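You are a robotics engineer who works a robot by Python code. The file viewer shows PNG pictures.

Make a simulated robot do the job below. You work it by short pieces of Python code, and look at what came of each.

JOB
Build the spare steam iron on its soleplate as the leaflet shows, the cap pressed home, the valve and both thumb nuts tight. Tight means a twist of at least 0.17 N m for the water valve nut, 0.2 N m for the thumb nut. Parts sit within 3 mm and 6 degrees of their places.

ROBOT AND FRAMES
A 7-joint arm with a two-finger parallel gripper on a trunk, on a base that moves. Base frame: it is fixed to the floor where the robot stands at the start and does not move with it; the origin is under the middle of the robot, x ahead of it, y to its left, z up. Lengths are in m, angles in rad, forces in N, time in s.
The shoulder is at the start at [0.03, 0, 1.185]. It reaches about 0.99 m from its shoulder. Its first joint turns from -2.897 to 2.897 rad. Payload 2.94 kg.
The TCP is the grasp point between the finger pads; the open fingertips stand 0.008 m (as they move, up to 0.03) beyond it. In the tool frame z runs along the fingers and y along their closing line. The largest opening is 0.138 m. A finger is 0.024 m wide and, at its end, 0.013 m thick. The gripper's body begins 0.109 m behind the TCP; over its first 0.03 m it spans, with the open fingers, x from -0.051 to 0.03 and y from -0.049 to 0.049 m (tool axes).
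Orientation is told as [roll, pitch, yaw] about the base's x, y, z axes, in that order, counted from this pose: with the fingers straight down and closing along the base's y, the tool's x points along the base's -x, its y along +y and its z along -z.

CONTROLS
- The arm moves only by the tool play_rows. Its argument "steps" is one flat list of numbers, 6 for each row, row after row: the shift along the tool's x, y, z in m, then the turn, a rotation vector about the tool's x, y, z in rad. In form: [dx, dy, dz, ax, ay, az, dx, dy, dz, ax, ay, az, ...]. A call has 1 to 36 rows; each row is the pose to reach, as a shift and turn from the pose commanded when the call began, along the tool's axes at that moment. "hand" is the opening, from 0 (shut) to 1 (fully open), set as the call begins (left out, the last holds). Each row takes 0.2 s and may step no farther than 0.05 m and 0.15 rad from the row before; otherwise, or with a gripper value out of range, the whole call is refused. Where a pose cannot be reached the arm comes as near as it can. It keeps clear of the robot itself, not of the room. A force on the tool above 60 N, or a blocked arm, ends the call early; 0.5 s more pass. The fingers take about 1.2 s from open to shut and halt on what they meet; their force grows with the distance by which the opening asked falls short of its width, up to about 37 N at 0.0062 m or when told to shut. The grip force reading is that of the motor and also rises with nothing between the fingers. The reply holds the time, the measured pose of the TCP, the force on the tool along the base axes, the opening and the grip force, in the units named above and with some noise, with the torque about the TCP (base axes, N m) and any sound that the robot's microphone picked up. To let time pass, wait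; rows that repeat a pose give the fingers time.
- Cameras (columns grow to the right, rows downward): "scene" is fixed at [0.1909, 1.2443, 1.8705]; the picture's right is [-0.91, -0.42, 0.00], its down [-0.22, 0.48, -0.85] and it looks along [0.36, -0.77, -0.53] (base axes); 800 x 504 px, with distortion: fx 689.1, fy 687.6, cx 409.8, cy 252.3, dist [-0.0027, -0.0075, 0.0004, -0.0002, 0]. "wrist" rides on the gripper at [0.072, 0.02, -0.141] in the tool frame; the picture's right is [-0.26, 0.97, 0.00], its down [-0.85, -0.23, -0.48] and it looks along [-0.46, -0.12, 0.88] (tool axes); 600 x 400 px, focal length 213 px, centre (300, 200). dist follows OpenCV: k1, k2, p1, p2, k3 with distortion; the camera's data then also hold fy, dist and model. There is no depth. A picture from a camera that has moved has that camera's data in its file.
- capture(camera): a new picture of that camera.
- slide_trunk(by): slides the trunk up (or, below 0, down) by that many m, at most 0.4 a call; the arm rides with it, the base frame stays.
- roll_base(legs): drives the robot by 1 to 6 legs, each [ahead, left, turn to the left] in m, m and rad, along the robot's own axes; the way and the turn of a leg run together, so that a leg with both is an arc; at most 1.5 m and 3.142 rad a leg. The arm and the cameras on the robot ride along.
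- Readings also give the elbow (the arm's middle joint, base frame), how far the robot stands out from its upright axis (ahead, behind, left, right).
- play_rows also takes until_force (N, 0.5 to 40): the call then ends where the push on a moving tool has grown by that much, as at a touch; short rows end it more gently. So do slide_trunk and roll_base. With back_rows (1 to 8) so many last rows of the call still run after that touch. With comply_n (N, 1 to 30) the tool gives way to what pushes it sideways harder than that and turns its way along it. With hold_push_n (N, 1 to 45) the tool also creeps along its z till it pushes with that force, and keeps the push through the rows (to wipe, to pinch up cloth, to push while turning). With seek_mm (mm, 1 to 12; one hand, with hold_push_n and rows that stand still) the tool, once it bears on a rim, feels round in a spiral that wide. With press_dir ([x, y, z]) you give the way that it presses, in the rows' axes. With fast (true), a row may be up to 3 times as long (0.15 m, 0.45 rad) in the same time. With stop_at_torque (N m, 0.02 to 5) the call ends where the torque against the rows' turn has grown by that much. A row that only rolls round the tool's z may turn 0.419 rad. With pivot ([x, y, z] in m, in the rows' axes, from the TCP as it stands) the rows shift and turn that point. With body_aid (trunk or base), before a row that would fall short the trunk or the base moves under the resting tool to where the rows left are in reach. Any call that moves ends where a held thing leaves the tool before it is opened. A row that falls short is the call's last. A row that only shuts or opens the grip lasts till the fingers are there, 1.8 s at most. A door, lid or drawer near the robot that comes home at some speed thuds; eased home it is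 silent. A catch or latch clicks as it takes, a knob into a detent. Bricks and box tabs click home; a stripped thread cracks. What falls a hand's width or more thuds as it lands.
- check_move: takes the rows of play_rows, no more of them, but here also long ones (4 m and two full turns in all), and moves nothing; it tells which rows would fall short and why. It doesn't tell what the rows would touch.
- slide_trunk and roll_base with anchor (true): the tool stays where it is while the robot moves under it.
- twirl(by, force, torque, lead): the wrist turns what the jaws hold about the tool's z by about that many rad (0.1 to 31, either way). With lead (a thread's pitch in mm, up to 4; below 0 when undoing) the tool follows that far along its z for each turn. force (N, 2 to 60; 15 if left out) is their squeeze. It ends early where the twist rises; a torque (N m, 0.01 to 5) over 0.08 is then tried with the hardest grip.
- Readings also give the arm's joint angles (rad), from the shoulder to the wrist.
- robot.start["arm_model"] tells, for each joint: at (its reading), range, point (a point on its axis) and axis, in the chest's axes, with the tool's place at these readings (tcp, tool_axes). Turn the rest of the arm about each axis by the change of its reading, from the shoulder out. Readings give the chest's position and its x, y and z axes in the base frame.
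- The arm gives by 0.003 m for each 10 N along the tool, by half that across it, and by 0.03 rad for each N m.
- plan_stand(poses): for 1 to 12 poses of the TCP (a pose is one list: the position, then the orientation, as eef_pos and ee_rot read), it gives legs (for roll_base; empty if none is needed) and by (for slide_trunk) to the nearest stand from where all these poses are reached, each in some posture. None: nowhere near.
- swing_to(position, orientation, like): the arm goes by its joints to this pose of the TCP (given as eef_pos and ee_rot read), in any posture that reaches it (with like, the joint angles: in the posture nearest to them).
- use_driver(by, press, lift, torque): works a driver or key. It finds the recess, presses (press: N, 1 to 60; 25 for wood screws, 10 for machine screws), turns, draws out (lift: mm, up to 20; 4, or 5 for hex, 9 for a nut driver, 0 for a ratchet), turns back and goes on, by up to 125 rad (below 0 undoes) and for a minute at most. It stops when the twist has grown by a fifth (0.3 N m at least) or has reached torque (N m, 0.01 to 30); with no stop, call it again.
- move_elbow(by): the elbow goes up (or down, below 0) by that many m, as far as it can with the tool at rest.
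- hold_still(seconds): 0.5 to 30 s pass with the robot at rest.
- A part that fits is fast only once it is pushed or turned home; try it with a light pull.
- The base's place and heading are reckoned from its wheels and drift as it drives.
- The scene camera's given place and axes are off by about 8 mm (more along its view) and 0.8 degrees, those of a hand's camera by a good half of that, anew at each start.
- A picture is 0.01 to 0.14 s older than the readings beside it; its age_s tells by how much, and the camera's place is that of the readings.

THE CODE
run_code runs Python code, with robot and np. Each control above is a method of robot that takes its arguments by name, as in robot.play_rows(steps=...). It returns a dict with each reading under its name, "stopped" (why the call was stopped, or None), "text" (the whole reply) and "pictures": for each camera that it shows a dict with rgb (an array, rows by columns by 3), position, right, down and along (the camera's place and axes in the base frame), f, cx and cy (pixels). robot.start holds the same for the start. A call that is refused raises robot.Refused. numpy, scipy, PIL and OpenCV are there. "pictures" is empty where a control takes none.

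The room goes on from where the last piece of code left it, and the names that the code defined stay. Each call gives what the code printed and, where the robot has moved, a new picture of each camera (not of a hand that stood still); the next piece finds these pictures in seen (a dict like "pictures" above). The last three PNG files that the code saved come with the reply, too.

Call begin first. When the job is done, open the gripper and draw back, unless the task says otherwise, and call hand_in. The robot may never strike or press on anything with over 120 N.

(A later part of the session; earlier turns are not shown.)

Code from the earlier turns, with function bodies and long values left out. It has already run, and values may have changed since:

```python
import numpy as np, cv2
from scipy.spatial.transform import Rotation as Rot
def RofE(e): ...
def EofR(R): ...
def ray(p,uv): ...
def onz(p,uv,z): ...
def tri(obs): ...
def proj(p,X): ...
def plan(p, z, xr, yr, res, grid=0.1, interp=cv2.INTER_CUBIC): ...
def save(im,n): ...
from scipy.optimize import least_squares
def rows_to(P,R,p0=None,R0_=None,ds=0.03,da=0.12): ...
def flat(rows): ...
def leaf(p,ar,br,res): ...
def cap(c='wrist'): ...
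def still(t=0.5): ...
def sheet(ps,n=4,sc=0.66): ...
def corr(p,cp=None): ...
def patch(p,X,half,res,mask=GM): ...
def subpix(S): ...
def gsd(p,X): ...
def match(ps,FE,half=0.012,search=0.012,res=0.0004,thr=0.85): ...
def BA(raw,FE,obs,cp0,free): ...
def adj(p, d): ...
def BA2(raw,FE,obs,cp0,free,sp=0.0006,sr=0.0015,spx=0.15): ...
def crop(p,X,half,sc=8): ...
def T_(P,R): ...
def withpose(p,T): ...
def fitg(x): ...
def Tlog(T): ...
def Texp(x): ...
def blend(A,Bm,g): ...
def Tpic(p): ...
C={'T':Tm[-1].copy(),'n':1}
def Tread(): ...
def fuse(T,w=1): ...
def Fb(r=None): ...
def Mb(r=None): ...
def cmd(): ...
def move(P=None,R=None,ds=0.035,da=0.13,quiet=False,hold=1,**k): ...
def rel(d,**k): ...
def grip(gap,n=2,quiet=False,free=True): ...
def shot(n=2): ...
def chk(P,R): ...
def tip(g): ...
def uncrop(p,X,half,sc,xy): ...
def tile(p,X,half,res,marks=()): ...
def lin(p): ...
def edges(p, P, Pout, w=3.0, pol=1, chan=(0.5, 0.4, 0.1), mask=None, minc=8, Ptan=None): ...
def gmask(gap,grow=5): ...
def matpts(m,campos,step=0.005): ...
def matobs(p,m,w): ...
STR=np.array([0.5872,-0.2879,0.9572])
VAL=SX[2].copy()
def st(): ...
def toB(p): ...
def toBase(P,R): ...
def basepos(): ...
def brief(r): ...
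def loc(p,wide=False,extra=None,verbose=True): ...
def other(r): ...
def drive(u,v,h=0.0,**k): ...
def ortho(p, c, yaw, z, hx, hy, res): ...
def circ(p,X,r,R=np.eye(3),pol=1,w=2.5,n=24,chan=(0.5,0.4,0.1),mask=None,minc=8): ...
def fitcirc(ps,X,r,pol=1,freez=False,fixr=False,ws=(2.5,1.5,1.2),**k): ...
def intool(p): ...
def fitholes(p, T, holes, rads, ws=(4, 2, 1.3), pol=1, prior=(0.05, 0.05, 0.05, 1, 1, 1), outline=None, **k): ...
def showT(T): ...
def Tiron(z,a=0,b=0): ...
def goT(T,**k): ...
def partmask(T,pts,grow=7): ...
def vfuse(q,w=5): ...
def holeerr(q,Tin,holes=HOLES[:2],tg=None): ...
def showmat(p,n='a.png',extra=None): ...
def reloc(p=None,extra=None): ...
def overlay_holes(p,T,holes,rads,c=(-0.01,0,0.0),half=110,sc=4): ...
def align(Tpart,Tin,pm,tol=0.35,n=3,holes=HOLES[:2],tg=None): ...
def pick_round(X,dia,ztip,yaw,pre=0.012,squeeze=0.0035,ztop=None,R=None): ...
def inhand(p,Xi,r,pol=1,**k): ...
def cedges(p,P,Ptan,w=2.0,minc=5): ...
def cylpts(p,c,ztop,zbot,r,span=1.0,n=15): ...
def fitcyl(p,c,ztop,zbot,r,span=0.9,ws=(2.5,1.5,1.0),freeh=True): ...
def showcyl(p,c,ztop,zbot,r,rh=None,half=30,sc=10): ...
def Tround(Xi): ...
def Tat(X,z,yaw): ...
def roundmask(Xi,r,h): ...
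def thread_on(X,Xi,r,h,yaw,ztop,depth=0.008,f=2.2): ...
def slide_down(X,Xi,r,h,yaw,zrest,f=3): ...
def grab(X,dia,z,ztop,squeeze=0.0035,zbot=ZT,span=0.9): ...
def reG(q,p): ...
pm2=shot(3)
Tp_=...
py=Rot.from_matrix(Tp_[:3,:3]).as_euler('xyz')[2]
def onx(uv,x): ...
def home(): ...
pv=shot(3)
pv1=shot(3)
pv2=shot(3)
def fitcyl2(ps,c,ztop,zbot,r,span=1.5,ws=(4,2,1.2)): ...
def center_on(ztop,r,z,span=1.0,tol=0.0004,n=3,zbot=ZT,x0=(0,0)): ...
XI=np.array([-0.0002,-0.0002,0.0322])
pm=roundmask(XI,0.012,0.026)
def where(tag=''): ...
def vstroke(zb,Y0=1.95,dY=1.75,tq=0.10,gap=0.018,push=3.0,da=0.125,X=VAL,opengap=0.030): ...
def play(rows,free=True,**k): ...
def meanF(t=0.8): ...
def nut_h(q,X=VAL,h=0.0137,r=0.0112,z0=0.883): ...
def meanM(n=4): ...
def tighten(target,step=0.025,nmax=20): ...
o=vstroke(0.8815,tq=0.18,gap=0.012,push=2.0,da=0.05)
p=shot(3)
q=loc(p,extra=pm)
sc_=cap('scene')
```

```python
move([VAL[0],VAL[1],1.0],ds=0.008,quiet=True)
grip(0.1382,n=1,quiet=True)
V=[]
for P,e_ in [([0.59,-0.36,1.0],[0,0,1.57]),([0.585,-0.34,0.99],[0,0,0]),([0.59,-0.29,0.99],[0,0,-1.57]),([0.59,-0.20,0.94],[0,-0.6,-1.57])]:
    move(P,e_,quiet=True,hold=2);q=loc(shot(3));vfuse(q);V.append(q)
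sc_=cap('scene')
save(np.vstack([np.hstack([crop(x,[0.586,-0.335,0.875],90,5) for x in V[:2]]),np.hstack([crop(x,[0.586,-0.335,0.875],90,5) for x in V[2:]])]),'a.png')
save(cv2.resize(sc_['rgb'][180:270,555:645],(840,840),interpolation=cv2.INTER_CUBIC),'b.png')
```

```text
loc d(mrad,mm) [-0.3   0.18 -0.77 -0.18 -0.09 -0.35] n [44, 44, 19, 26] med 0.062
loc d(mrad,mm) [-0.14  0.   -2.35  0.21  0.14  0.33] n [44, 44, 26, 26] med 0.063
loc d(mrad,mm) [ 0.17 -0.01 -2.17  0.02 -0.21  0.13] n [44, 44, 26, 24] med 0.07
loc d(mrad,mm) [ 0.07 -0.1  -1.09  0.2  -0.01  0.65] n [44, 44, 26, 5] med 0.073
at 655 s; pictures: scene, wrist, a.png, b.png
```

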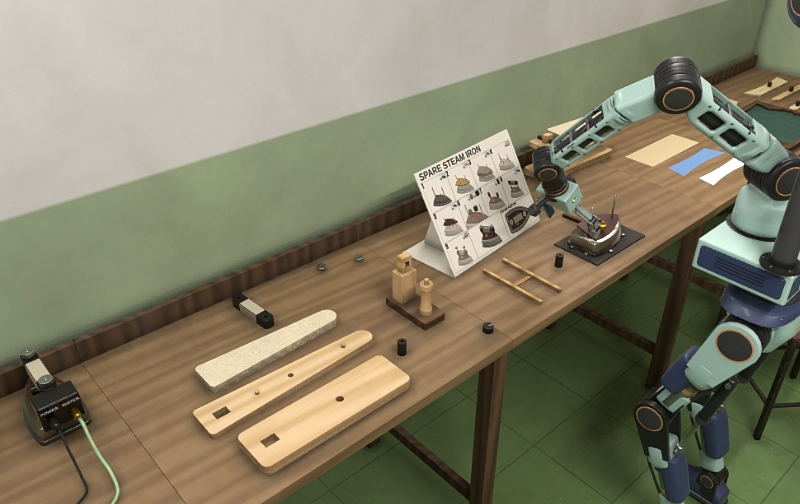

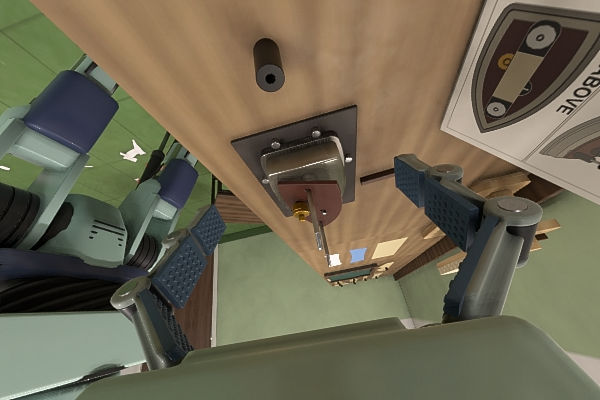

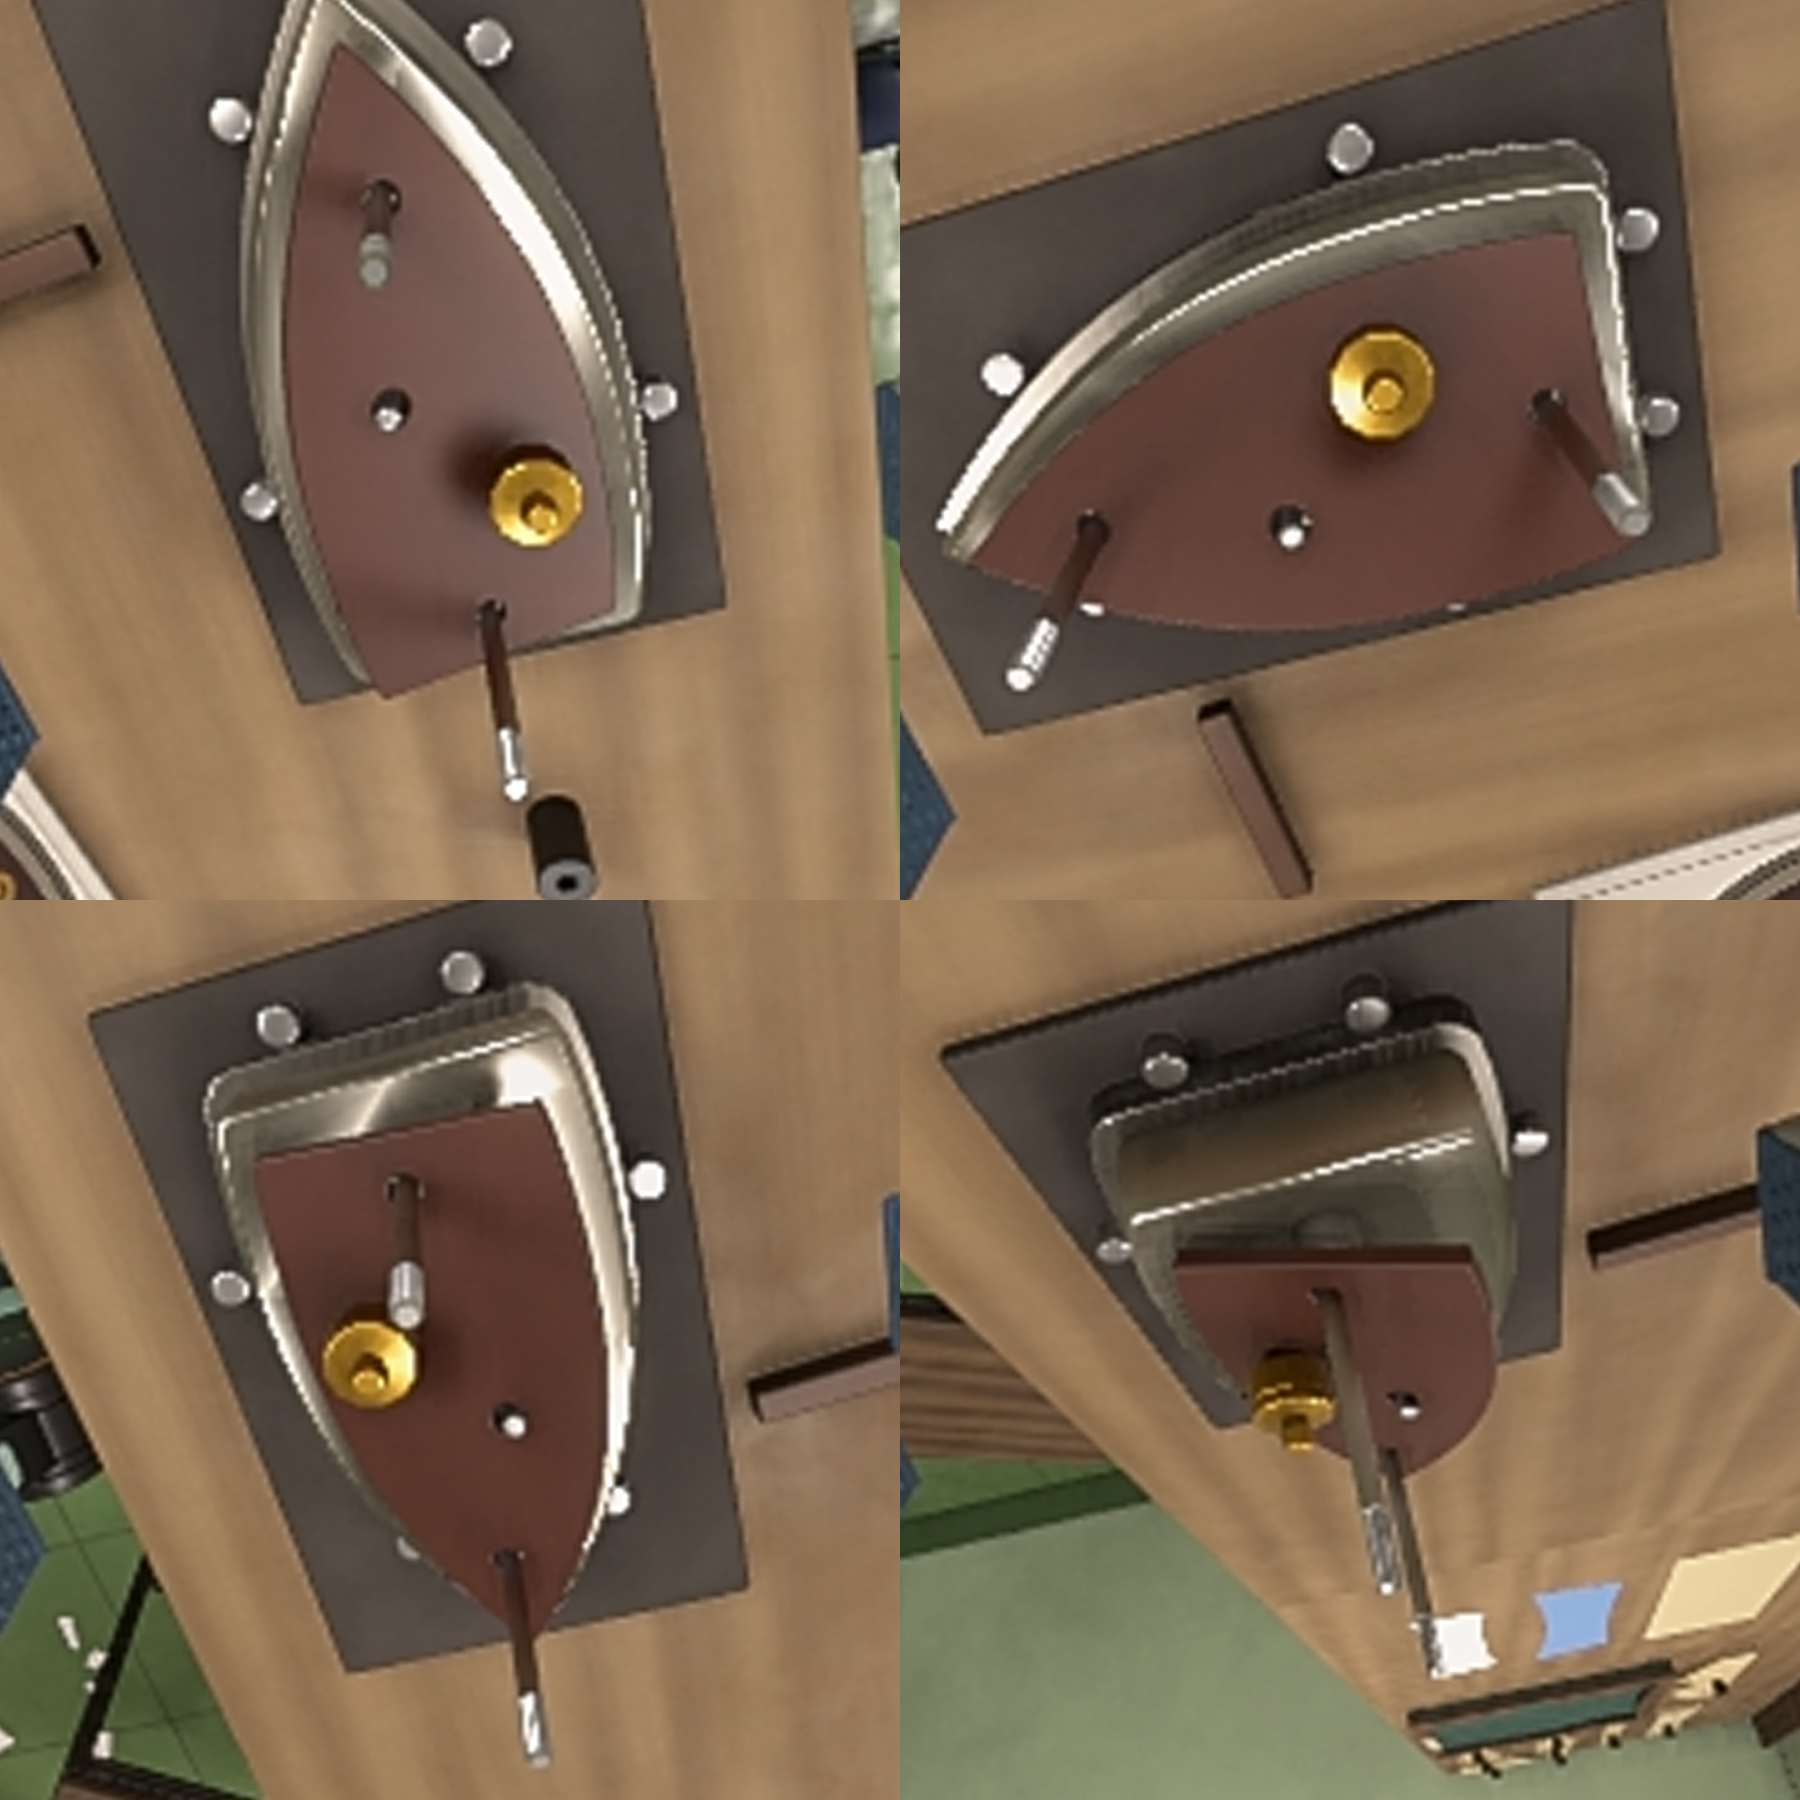

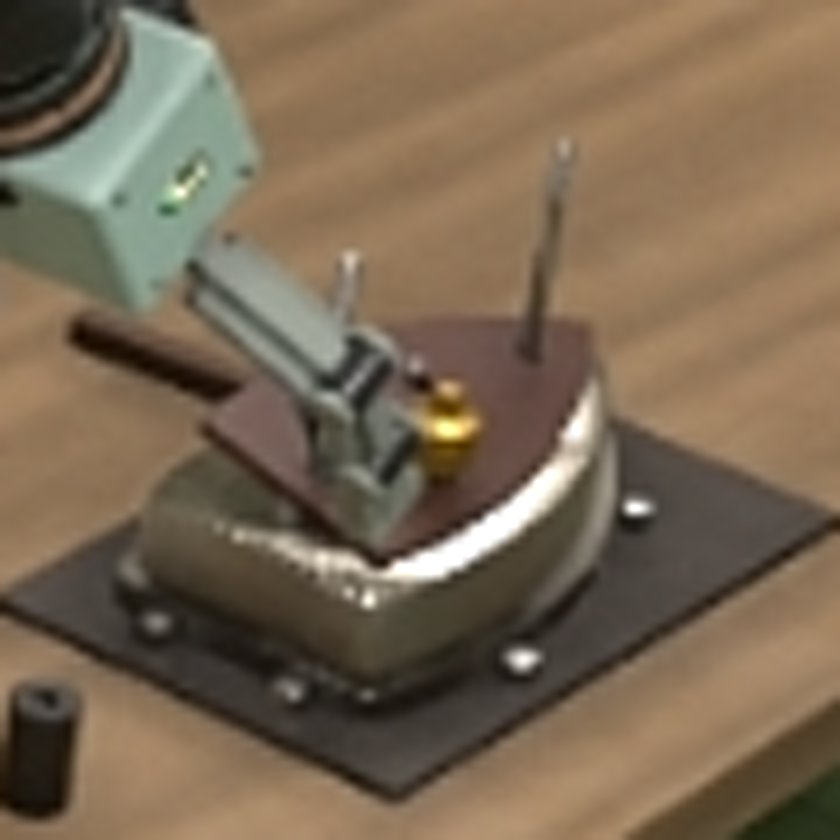

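```python
Xc=[0.586,-0.335,0.875]
def U(i,xy): return uncrop(V[i],Xc,90,5,xy)
pts={'rearL':[(0,(383,697)),(2,(540,203)),(3,(571,360))],'rearR':[(1,(673,236)),(2,(255,262)),(3,(274,363))],'nose':[(0,(337,45)),(1,(68,563))],
'stem':[(0,(542,516)),(1,(483,396)),(2,(368,477)),(3,(398,541))],'knob':[(0,(389,417)),(1,(391,536)),(2,(513,526)),(3,(509,508))]}
for k,v in pts.items():
    X,e=tri([(V[i],U(i,xy)) for i,xy in v]);print(k,X,e)
for z0 in (0.894,):
    print(fitcirc(V[:3],[VAL[0],VAL[1],z0],0.0113,pol=-1,freez=True,chan=(0.5,0.8,-1),ws=(3,2,1.2)))
save(crop(V[3],[0.58,-0.31,0.88],40,16),'a.png')
# height of the nut on the bench
print(tri([(pv1,uncrop(pv1,[0.8471,0.8576,0.8345],30,14,(432,520))),(pv2,uncrop(pv2,[0.8447,0.8581,0.8298],30,14,(1257-840,522)))]))
```

```text
rearL [ 0.6215 -0.2751  0.8903] [0.0002, 0.0001, 0.0003]
rearR [ 0.553  -0.2746  0.8714] [0.0004, 0.0004, 0.0003]
nose [ 0.5861 -0.4328  0.8821] [0.0003, 0.0003]
stem [ 0.568  -0.3236  0.9036] [0.0005, 0.0006, 0.0005, 0.0002]
knob [ 0.5978 -0.353   0.8896] [0.0004, 0.0003, 0.0005, 0.0006]
(array([ 0.568 , -0.3237,  0.8957]), np.float64(0.011239892573806046), 0.11345961026831594, 72)
(array([0.8455, 0.8575, 0.8461]), [0.0001, 0.0001])
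at 655 s; pictures: a.png
```

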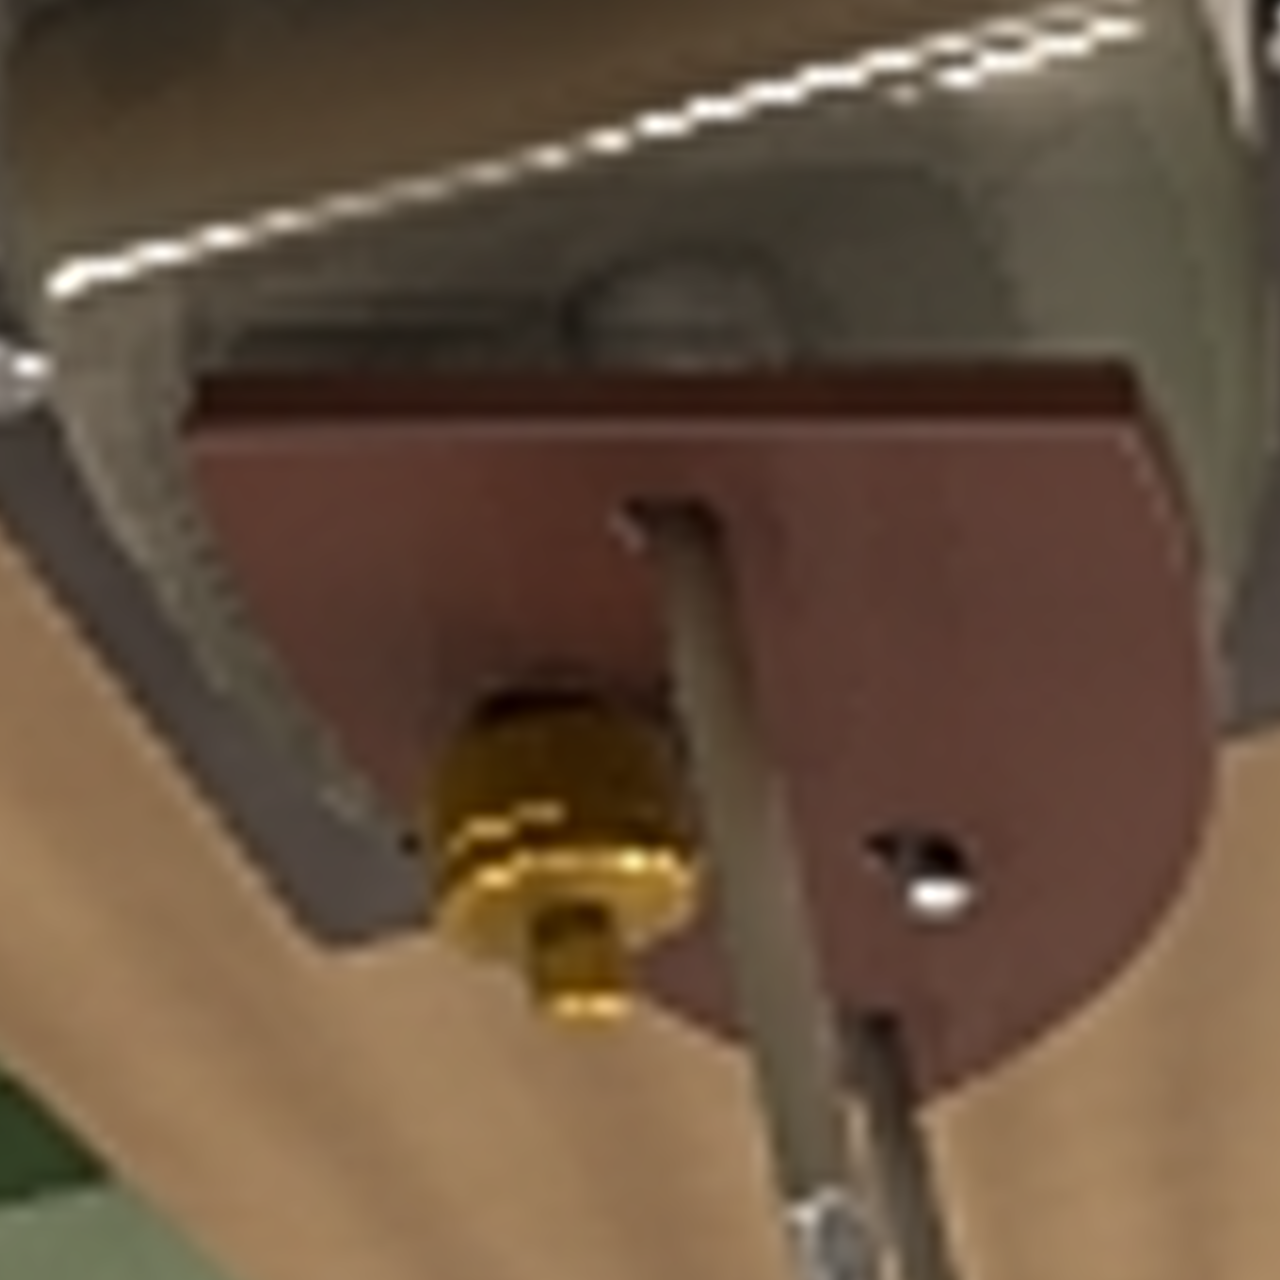

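```python
print(chk([0.582,-0.285,0.90],[0,-1.0,-1.57]))
move([0.582,-0.22,0.93],[0,-1.0,-1.57],quiet=True,ds=0.015,da=0.08)
move([0.582,-0.285,0.90],ds=0.006,until_force=3)
ps1=loc(shot(6))
def vplane(p,v,ur,zr,res=0.0001,grid=True):
    us=np.arange(ur[1],ur[0],-res);zs=np.arange(zr[1],zr[0],-res);Uu,Zz=np.meshgrid(us,zs)
    uv=proj(p,np.stack([Uu,np.full_like(Uu,v),Zz],-1)).astype(np.float32)
    im=cv2.remap(p['rgb'],uv[...,0],uv[...,1],cv2.INTER_CUBIC)
    im=(255*(im/255.)**0.7).astype(np.uint8)
    if grid:
        for z in np.arange(np.ceil(zr[0]/0.005)*0.005,zr[1],0.005):
            r=int(round((zr[1]-z)/res));cv2.line(im,(0,r),(40,r),(0,255,255),1);cv2.putText(im,'%.3f'%z,(42,r+4),0,0.45,(255,255,0),1)
            for c in range(120,im.shape[1],20): cv2.circle(im,(c,r),1,(0,255,255),-1)
    return im
save(vplane(ps1,VAL[1],(0.525,0.645),(0.84,0.915)),'a.png')
save(vplane(ps1,STR[1],(0.525,0.645),(0.84,0.915)),'b.png')
```

```text
every row is in reach
t 659.6 pos [ 0.5825 -0.2849  0.8992] rot [ 0.008 -1.003 -1.572] F [-0.6  0.5  0.5] M [-0.03  0.03  0.  ] gap 0.1383 gf 0.0 stop 
loc d(mrad,mm) [ 2.7   0.12 -0.16 -0.24 -0.2  -0.37] n [29, 22, 25, 1] med 0.048
at 660 s; pictures: scene, wrist, a.png, b.png
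```

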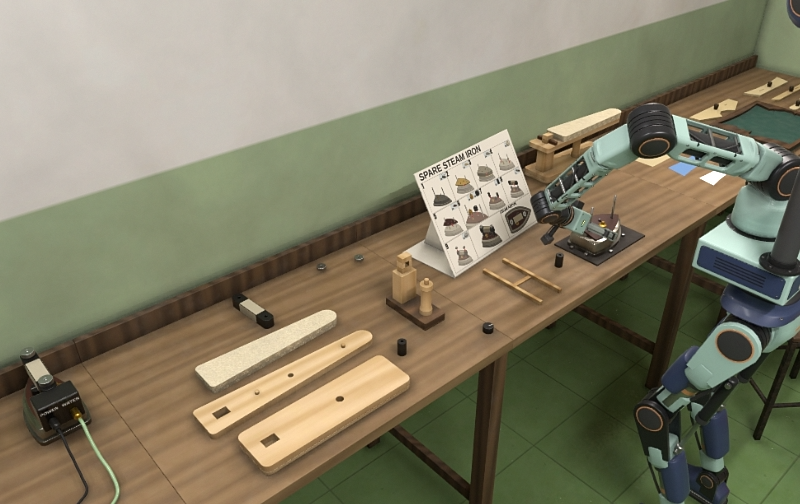

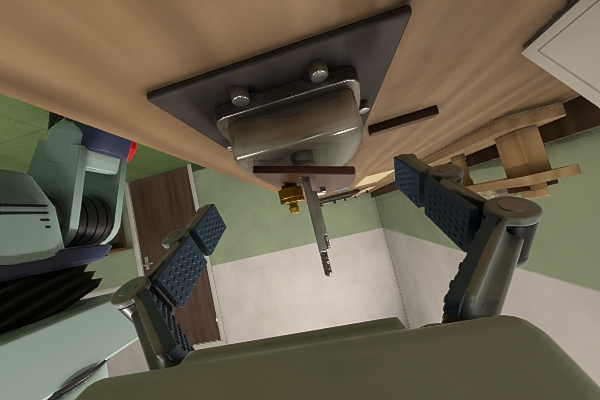

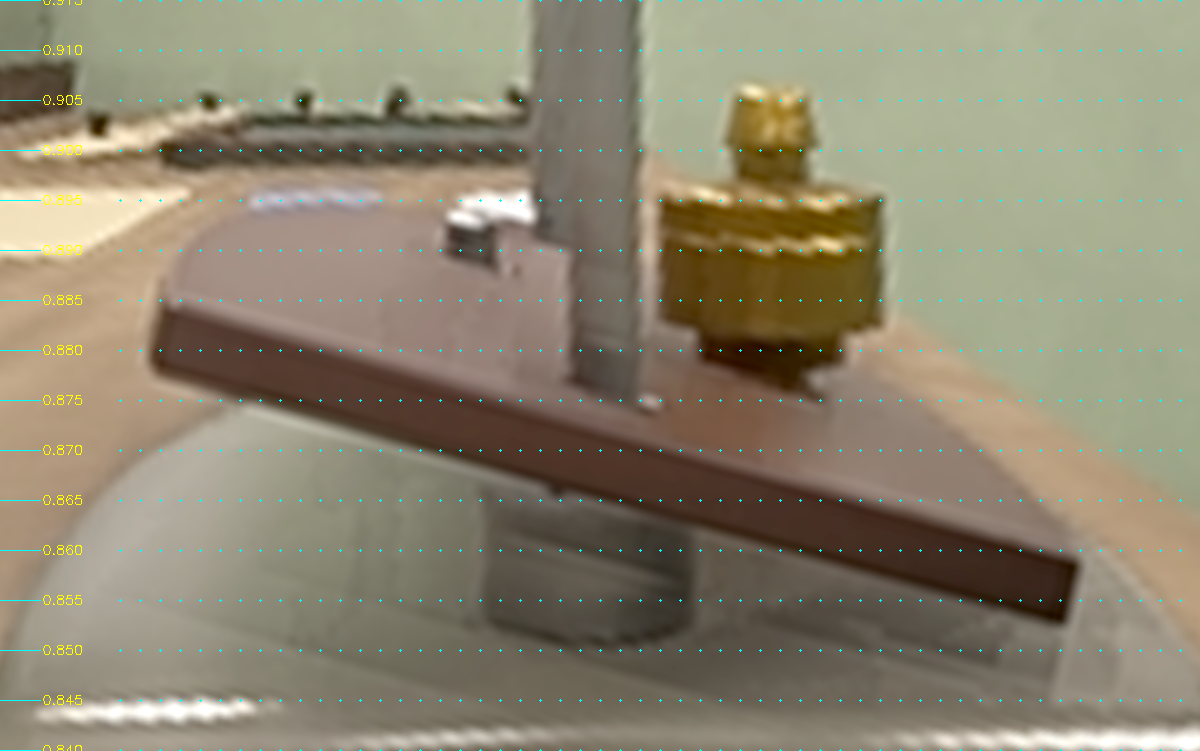

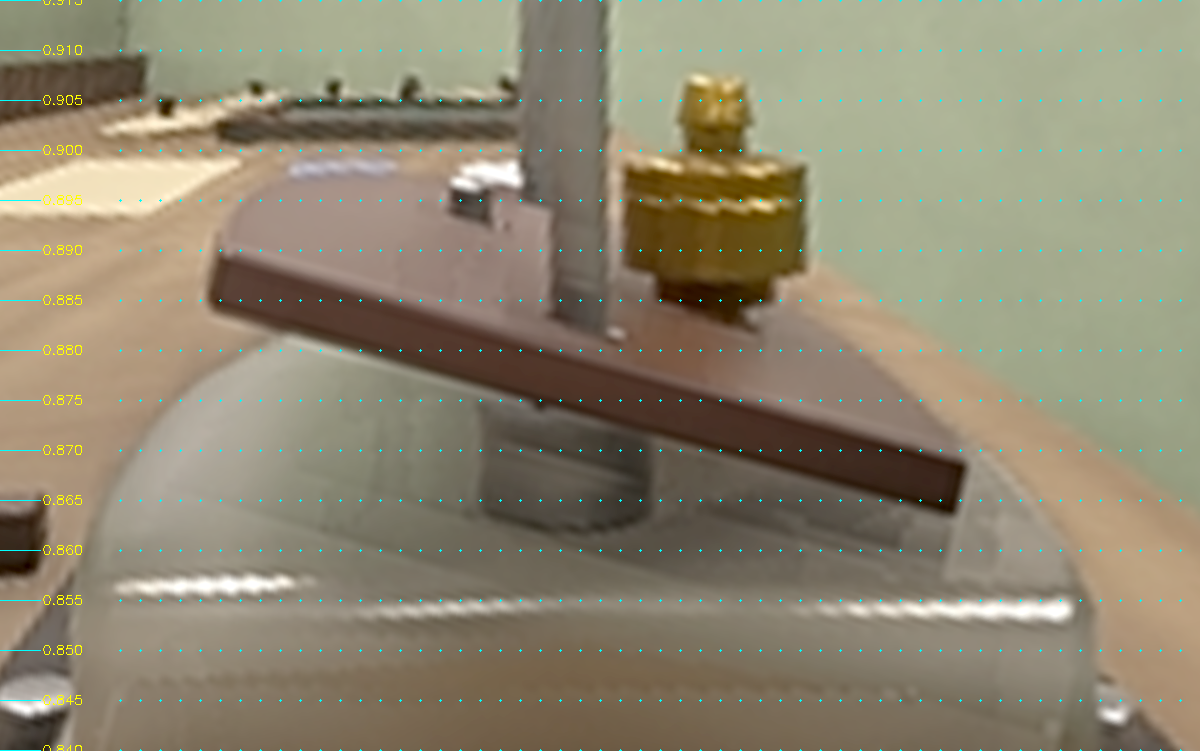

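```python
save(vplane(ps1,-0.2645,(0.52,0.655),(0.815,0.895)),'a.png')
# the finished iron on the left, from earlier pictures
save(np.hstack([cv2.resize(pv2['rgb'][110:340,440:600],None,fx=5,fy=5,interpolation=cv2.INTER_CUBIC),cv2.resize(pv['rgb'][90:320,400:560],None,fx=5,fy=5,interpolation=cv2.INTER_CUBIC)]),'b.png')
```

```text
at 660 s; pictures: a.png, b.png
```

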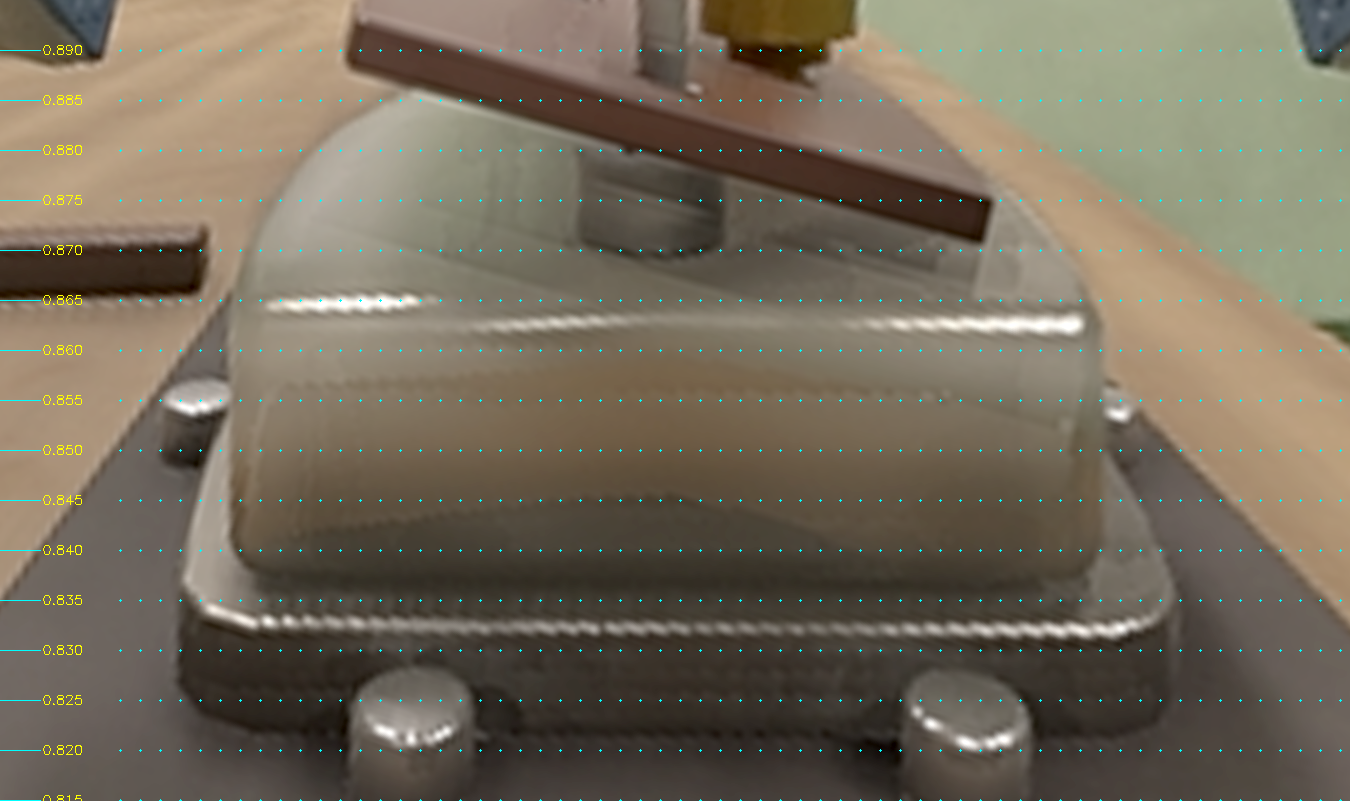

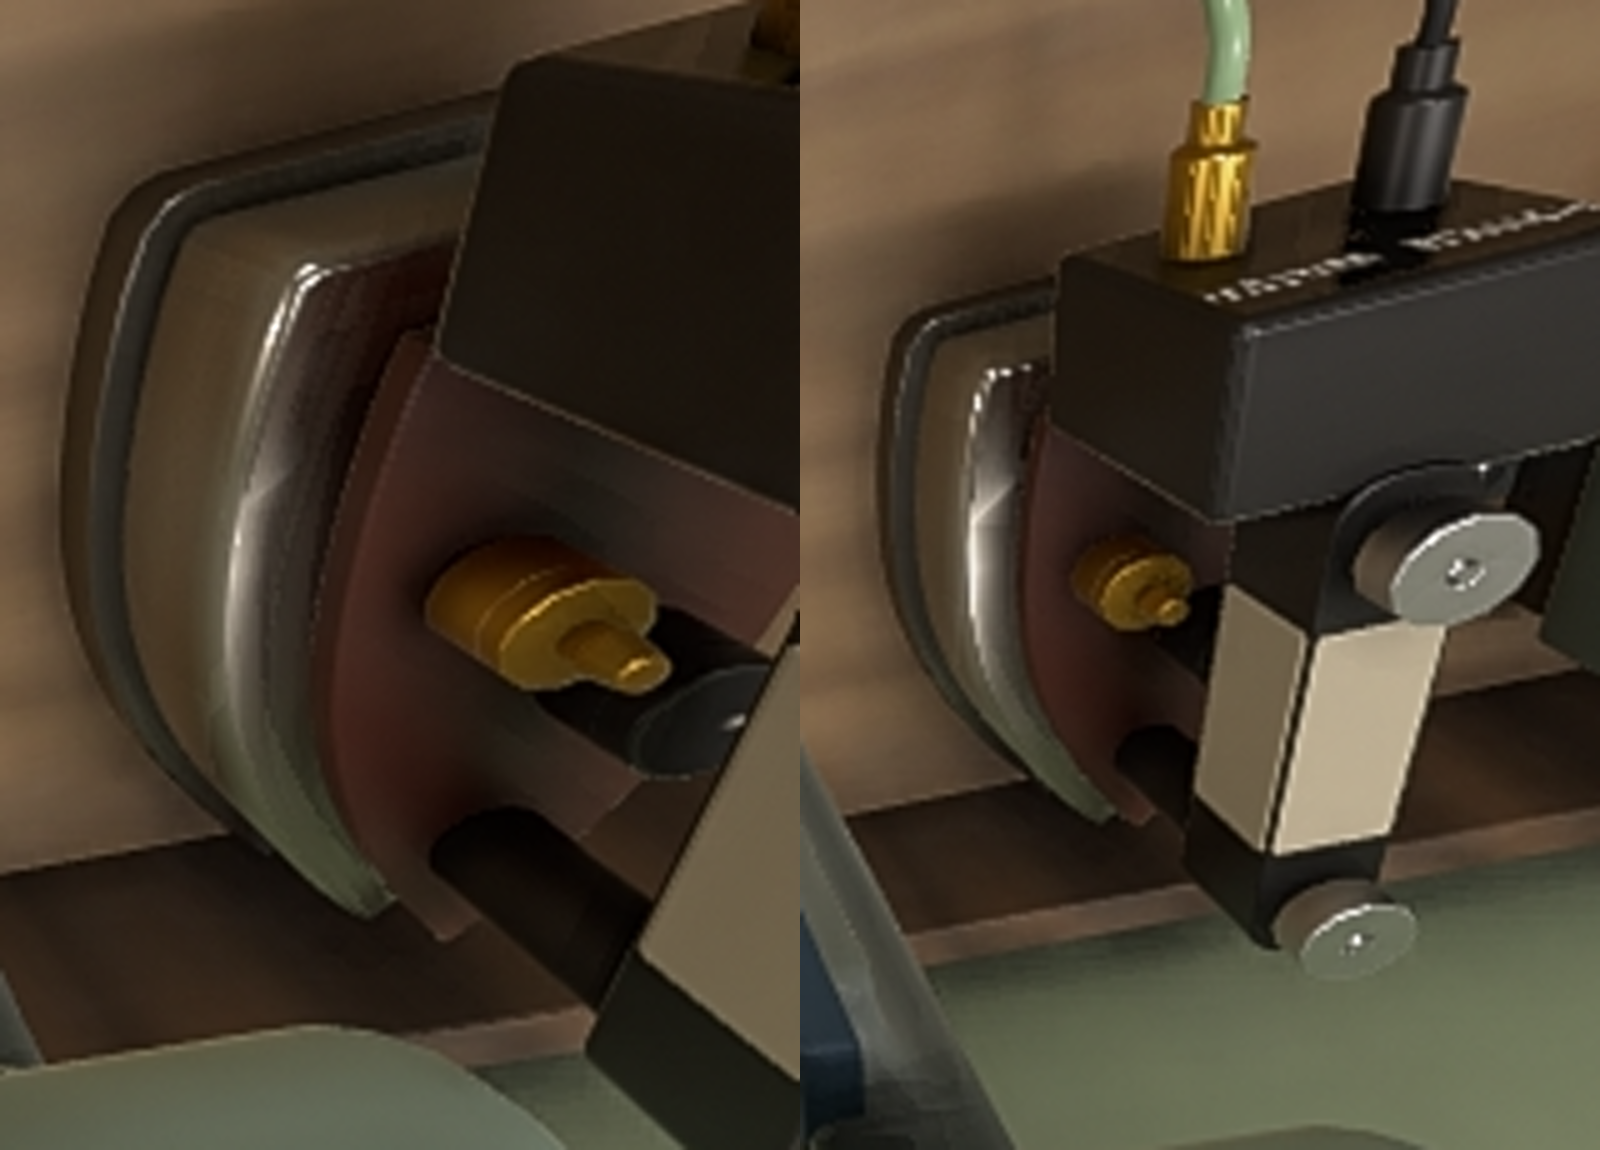

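```python
move([0.582,-0.22,0.95],ds=0.012,quiet=True)
move([0.58,-0.26,1.03],[0,0,-1.57],ds=0.02,da=0.1,quiet=True)
grip(0.031,n=1,quiet=True)
move([VAL[0],VAL[1],1.01],[0,0,1.08],quiet=True)
pm=roundmask(XI,0.012,0.026)
q=loc(shot(2),extra=pm);vfuse(q)
r=move([VAL[0],VAL[1],0.93],ds=0.006,until_force=3)
r=move([VAL[0],VAL[1],0.918],[0,0,1.5],ds=0.003,da=0.06,until_force=3)
q=loc(shot(2),extra=pm);print(q['tcp']-VAL);vfuse(q,6)
move([VAL[0],VAL[1],0.918],[0,0,1.5],free=False)
grip(0.012,n=3)
def probe(tq,amax=0.3,da=0.02,sgn=1):
    y0=EofR(st()[1])[2];n=int(round(amax/da))
    r=play([np.r_[0,0,0,0,0,sgn*da*(i+1)] for i in range(n)],stop_at_torque=tq,free=False)
    d=((y0-EofR(st()[1])[2])+np.pi)%(2*np.pi)-np.pi
    print('tq',tq,'turned',round(d,3),'M',Mb().round(2),'F',Fb().round(1),'gap',r['finger_gap'],(r['stopped'] or '')[:50]);return r,d
for tq in (0.05,0.08,0.11,0.14):
    r,d=probe(tq)
    if not r['stopped']: break
```

```text
loc d(mrad,mm) [-0.14  0.13 -2.02 -0.12 -1.14 -0.25] n [26, 44, 3, 26] med 0.045
t 673.7 pos [ 0.5692 -0.3236  0.9288] rot [0.    0.    1.076] F [ 0.3 -0.4 -0.3] M [-0.02 -0.03  0.04] gap 0.0316 gf 0.0 stop 
t 675.5 pos [ 0.5678 -0.3228  0.9171] rot [0.003 0.    1.503] F [-0.2  0.   0.1] M [ 0.01  0.01 -0.01] gap 0.0316 gf 0.1 stop 
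loc d(mrad,mm) [-0.16 -0.19 -1.08  0.13 -1.26  0.32] n [34, 29, 4, 9] med 0.047
[-0.0005 -0.0002  0.0253]
t 676.0 pos [ 0.5678 -0.3225  0.9171] rot [0.003 0.    1.501] F [-0.6 -0.6  0.1] M [-0.03  0.01 -0.02] gap 0.0316 gf 0.1 stop 
t 677.2 pos [ 0.5676 -0.3217  0.9173] rot [0.003 0.    1.501] F [0.5 1.  0.1] M [-0.   -0.02  0.04] gap 0.0228 gf 35.8 stop 
tq 0.05 turned 0.006 M [-0.02  0.01 -0.02] F [0.4 0.5 0.3] gap 0.0228 stopped in row 2: the torque grew by the amount as
tq 0.08 turned 0.012 M [-0.01  0.02 -0.03] F [-0.1  0.6  0.3] gap 0.0228 stopped in row 2: the torque grew by the amount as
tq 0.11 turned 0.009 M [-0.    0.01 -0.02] F [-0.3 -0.   0. ] gap 0.0228 stopped in row 3: the torque grew by the amount as
tq 0.14 turned 0.299 M [ 0.   -0.03  0.04] F [ 0.1  0.  -0.3] gap 0.0228
at 685 s; pictures: scene, wrist
```

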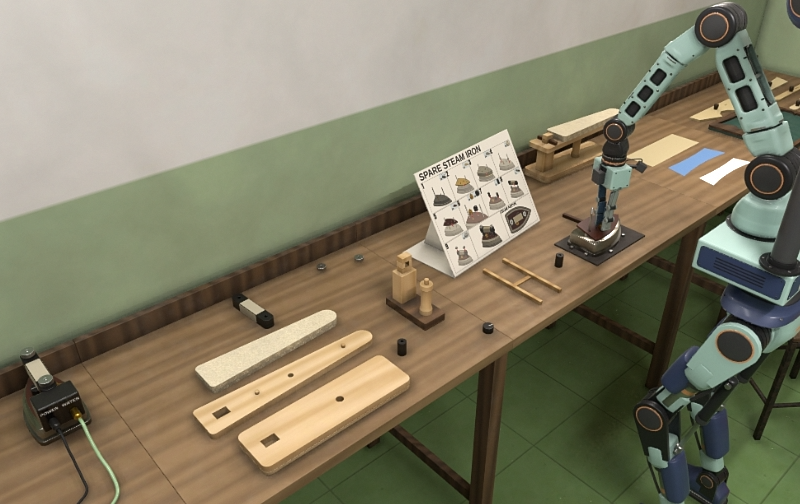

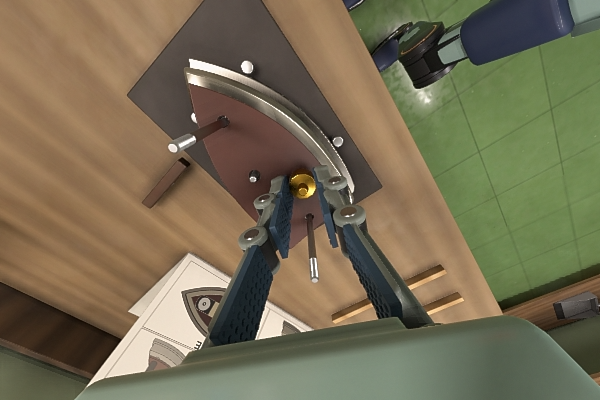

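```python
im,P,A,Bb=ortho(pm2,Tp_[:3,3],py,Tp_[2,3],0.10,0.06,0.0002)
f_=im.astype(float);mk=((f_[...,1]/f_[...,0])<0.70)&((f_[...,2]/f_[...,1])>0.78)
mk=cv2.morphologyEx(mk.astype(np.uint8),cv2.MORPH_CLOSE,np.ones((70,70),np.uint8))
aa=[];ww=[]
for k in range(70,840,10):
    b_=Bb[k][mk[k]>0]
    if len(b_): aa.append(A[k,0]);ww.append((b_.max()-b_.min())/2)
aa=np.array(aa);ww=np.array(ww);PW=np.polyfit(aa,ww,4);print(np.abs(np.polyval(PW,aa)-ww).max(),np.polyval(PW,[-0.069,-0.025,0.05,0.085]))
AREAR=A[:,0][mk[:,300]>0].min();print(AREAR)
def plate_pts(T,cam):
    a=np.linspace(-0.065,0.08,40);w=np.polyval(PW,a);dw=np.polyval(np.polyder(PW),a);P=[];Tn=[];N=[]
    for s_ in(1,-1):
        P.append(np.c_[a,s_*w,0*a]);Tn.append(np.c_[1+0*a,s_*dw,0*a]);N.append(np.c_[-dw,s_+0*a,0*a])
    b=np.linspace(-0.03,0.03,16);P.append(np.c_[AREAR+0*b,b,0*b]);Tn.append(np.c_[0*b,1+0*b,0*b]);N.append(np.c_[-1+0*b,0*b,0*b])
    P,Tn,N=map(np.vstack,(P,Tn,N));c=(np.linalg.inv(T)@np.r_[cam,1])[:3]
    P[:,2]=np.where(((c-P)*N).sum(1)>0,-0.005,0)
    return P,P+0.0003*Tn,P+0.0003*N
def plate_fit(ps,roll0=0.0,z0=0.881,extra=None,verbose=True):
    T0=Tiron(z0);x=np.r_[0,0,0,roll0,0,0];sg=np.array([0.001,0.001,0.002,0.3,0.02,0.01])
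    for w in (4,2.5,1.5):
        T=T0@Texp(x);ob=[]
        for p in ps:
            P,Tn,N=plate_pts(T,p['position']);tr=lambda Q:Q@T[:3,:3].T+T[:3,3]
            pp=dict(p);g=p['rgb'].astype(float);pp['rgb']=np.repeat((400*g[...,1]/(g[...,0]+5))[...,None],3,2)
            m=gmask(p['gap'])
            if extra is not None: m=m*extra
            ob.append((P,)+edges(pp,tr(P),tr(N),w=w,Ptan=tr(Tn),mask=m,minc=10))
        def f(y):
            T=T0@Texp(y);return np.r_[np.concatenate([((proj(p,P@T[:3,:3].T+T[:3,3])-uv)*n).sum(1)[ok] for p,(P,uv,n,ok) in zip(ps,ob)])/0.3,y/sg]
        s_=least_squares(f,x,loss='cauchy',f_scale=max(1.2,w*0.7),x_scale=sg);x=s_.x
    if verbose: print('plate shift mm',(x[:3]*1000+[0,0,(z0-0.880)*1000]).round(2),'rot deg',np.degrees(x[3:]).round(2),'med',round(float(np.median(np.abs(s_.fun[:-6])))*0.3,2),len(s_.fun)-6)
    return x
plate_fit(V[:3],0.26,0.882);plate_fit(V,0.26,0.882)
q=loc(shot(3),extra=pm);x=plate_fit([q],0.26,0.882)
for i in range(1):
    r,d=probe(0.5,amax=0.7,da=0.05,sgn=-1)
    q=loc(shot(3),extra=pm,verbose=False);x=plate_fit([q],x[3],0.882);print('nut',nut_h(q))
    for tq in (0.05,0.07,0.09,0.11):
        r,d=probe(tq,amax=0.06)
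        if not r['stopped']: break
```

```text
code73:3: RuntimeWarning: invalid value encountered in divide
  f_=im.astype(float);mk=((f_[...,1]/f_[...,0])<0.70)&((f_[...,2]/f_[...,1])>0.78)
0.007437963431625429 [ 0.03    0.037   0.0087 -0.0016]
-0.07020000000000487
plate shift mm [ 0.46 -2.53  5.05] rot deg [17.44 -3.27 -0.73] med 0.37 97
plate shift mm [ 0.75 -0.43 -0.88] rot deg [16.24  2.4   0.09] med 0.27 141
loc d(mrad,mm) [-0.22 -0.09  0.71  0.14 -0.94  0.44] n [24, 38, 3, 19] med 0.035
plate shift mm [0.03 0.   1.92] rot deg [12.1  -0.04  0.02] med 0.14 5
tq 0.5 turned -0.694 M [ 0.01  0.04 -0.07] F [-0.1  0.2 -0.6] gap 0.0228 
plate shift mm [-0.24  1.94 -1.98] rot deg [ 0.85 -0.07  0.51] med 0.23 12
nut 0.881
tq 0.05 turned 0.011 M [-0.02  0.01 -0.01] F [-0.2  0.4  0.6] gap 0.0228 stopped in row 3: the torque grew by the amount as
tq 0.07 turned 0.038 M [-0.01  0.02 -0.01] F [ 0.7  0.1 -0.3] gap 0.0228 stopped in row 3: the torque grew by the amount as
tq 0.09 turned 0.055 M [ 0.   -0.05  0.04] F [-0.2 -0.1  0.4] gap 0.0228
at 692 s; pictures: scene, wrist
```

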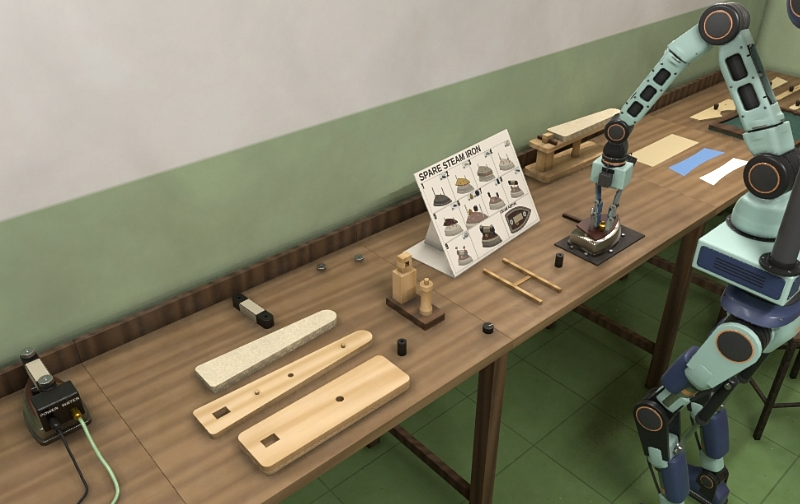

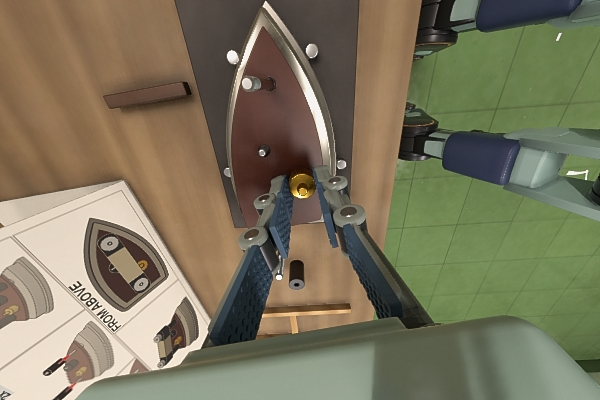

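```python
man=np.array([(-0.0698,0.0356),(-0.05,0.0385),(-0.024,0.0396),(0.01,0.0369),(0.0375,0.0304),(0.06,0.020),(0.075,0.010),(0.0885,0.0)])
PW=np.polyfit(man[:,0],man[:,1],4);AREAR=-0.0698
Tl=T_(Tp_[:3,3],Rot.from_euler('z',py).as_matrix())
for it in range(2):
    P,Tn,N=plate_pts(Tl,pm2['position']);tr=lambda Q:Q@Tl[:3,:3].T+Tl[:3,3]
    uv,n,ok=cedges(pm2,tr(P),tr(Tn),w=2)
    Q=np.array([(np.linalg.inv(Tl)@np.r_[onz(pm2,u,Tl[2,3]+z),1])[:3] for u,z in zip(uv,P[:,2])])
    k=ok[:80];PW=np.polyfit(Q[:80][k,0],np.abs(Q[:80][k,1]),4);print(np.std(np.polyval(PW,Q[:80][k,0])-np.abs(Q[:80][k,1])),np.median(Q[80:,0]))
AREAR=np.median(Q[80:,0])
def plate_fit(ps,roll0=0.0,z0=0.881,extra=None,verbose=True,show=None):
    T0=Tiron(z0);x=np.r_[0,0,0,roll0,0,0];sg=np.array([0.0007,0.0007,0.002,0.3,0.01,0.01])
    for w in (3,2,1.3):
        T=T0@Texp(x);ob=[]
        for p in ps:
            P,Tn,N=plate_pts(T,p['position']);tr=lambda Q:Q@T[:3,:3].T+T[:3,3]
            pp=dict(p);g=p['rgb'].astype(float);pp['rgb']=np.repeat((g[...,1]-0.72*g[...,0])[...,None]*3,3,2)
            m=gmask(p['gap'])
            if extra is not None: m=m*extra
            ob.append((P,)+edges(pp,tr(P),tr(N),w=w,Ptan=tr(Tn),mask=m,minc=6))
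        def f(y):
            T=T0@Texp(y);return np.r_[np.concatenate([((proj(p,P@T[:3,:3].T+T[:3,3])-uv)*n).sum(1)[ok] for p,(P,uv,n,ok) in zip(ps,ob)])/0.3,y/sg]
        s_=least_squares(f,x,loss='cauchy',f_scale=max(1.2,w*0.7),x_scale=sg);x=s_.x
    if verbose: print('plate shift mm',(x[:3]*1000+[0,0,(z0-0.880)*1000]).round(2),'rot deg',np.degrees(x[3:]).round(2),'med',round(float(np.median(np.abs(s_.fun[:-6])))*0.3,2),len(s_.fun)-6)
    if show:
        T=T0@Texp(x);ims=[]
        for p in ps:
            im=crop(p,Xc,110,4).copy();u0=proj(p,np.array(Xc))-110
            for u in (proj(p,plate_pts(T,p['position'])[0]@T[:3,:3].T+T[:3,3])-u0)*4: cv2.circle(im,(int(u[0]*16),int(u[1]*16)),20,(0,255,0),-1,cv2.LINE_AA,4)
            ims.append(im)
        save(np.hstack(ims[:2]),show)
    return x
plate_fit(V,0.26,0.882,show='a.png')
q=loc(shot(3),extra=pm);x=plate_fit([q],0.26,0.882,show='b.png')
```

```text
0.00048258057809789733 -0.0701081735569988
0.0004851267894530026 -0.0701081735569988
plate shift mm [ 0.48 -0.75  1.7 ] rot deg [15.61  0.2   0.04] med 0.16 365
loc d(mrad,mm) [-0.16  0.05  0.81 -0.25 -1.66  1.52] n [41, 28, 3, 0] med 0.089
plate shift mm [ 0.75 -0.79  2.42] rot deg [16.6   0.01  0.05] med 0.13 62
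at 692 s; pictures: a.png, b.png
```

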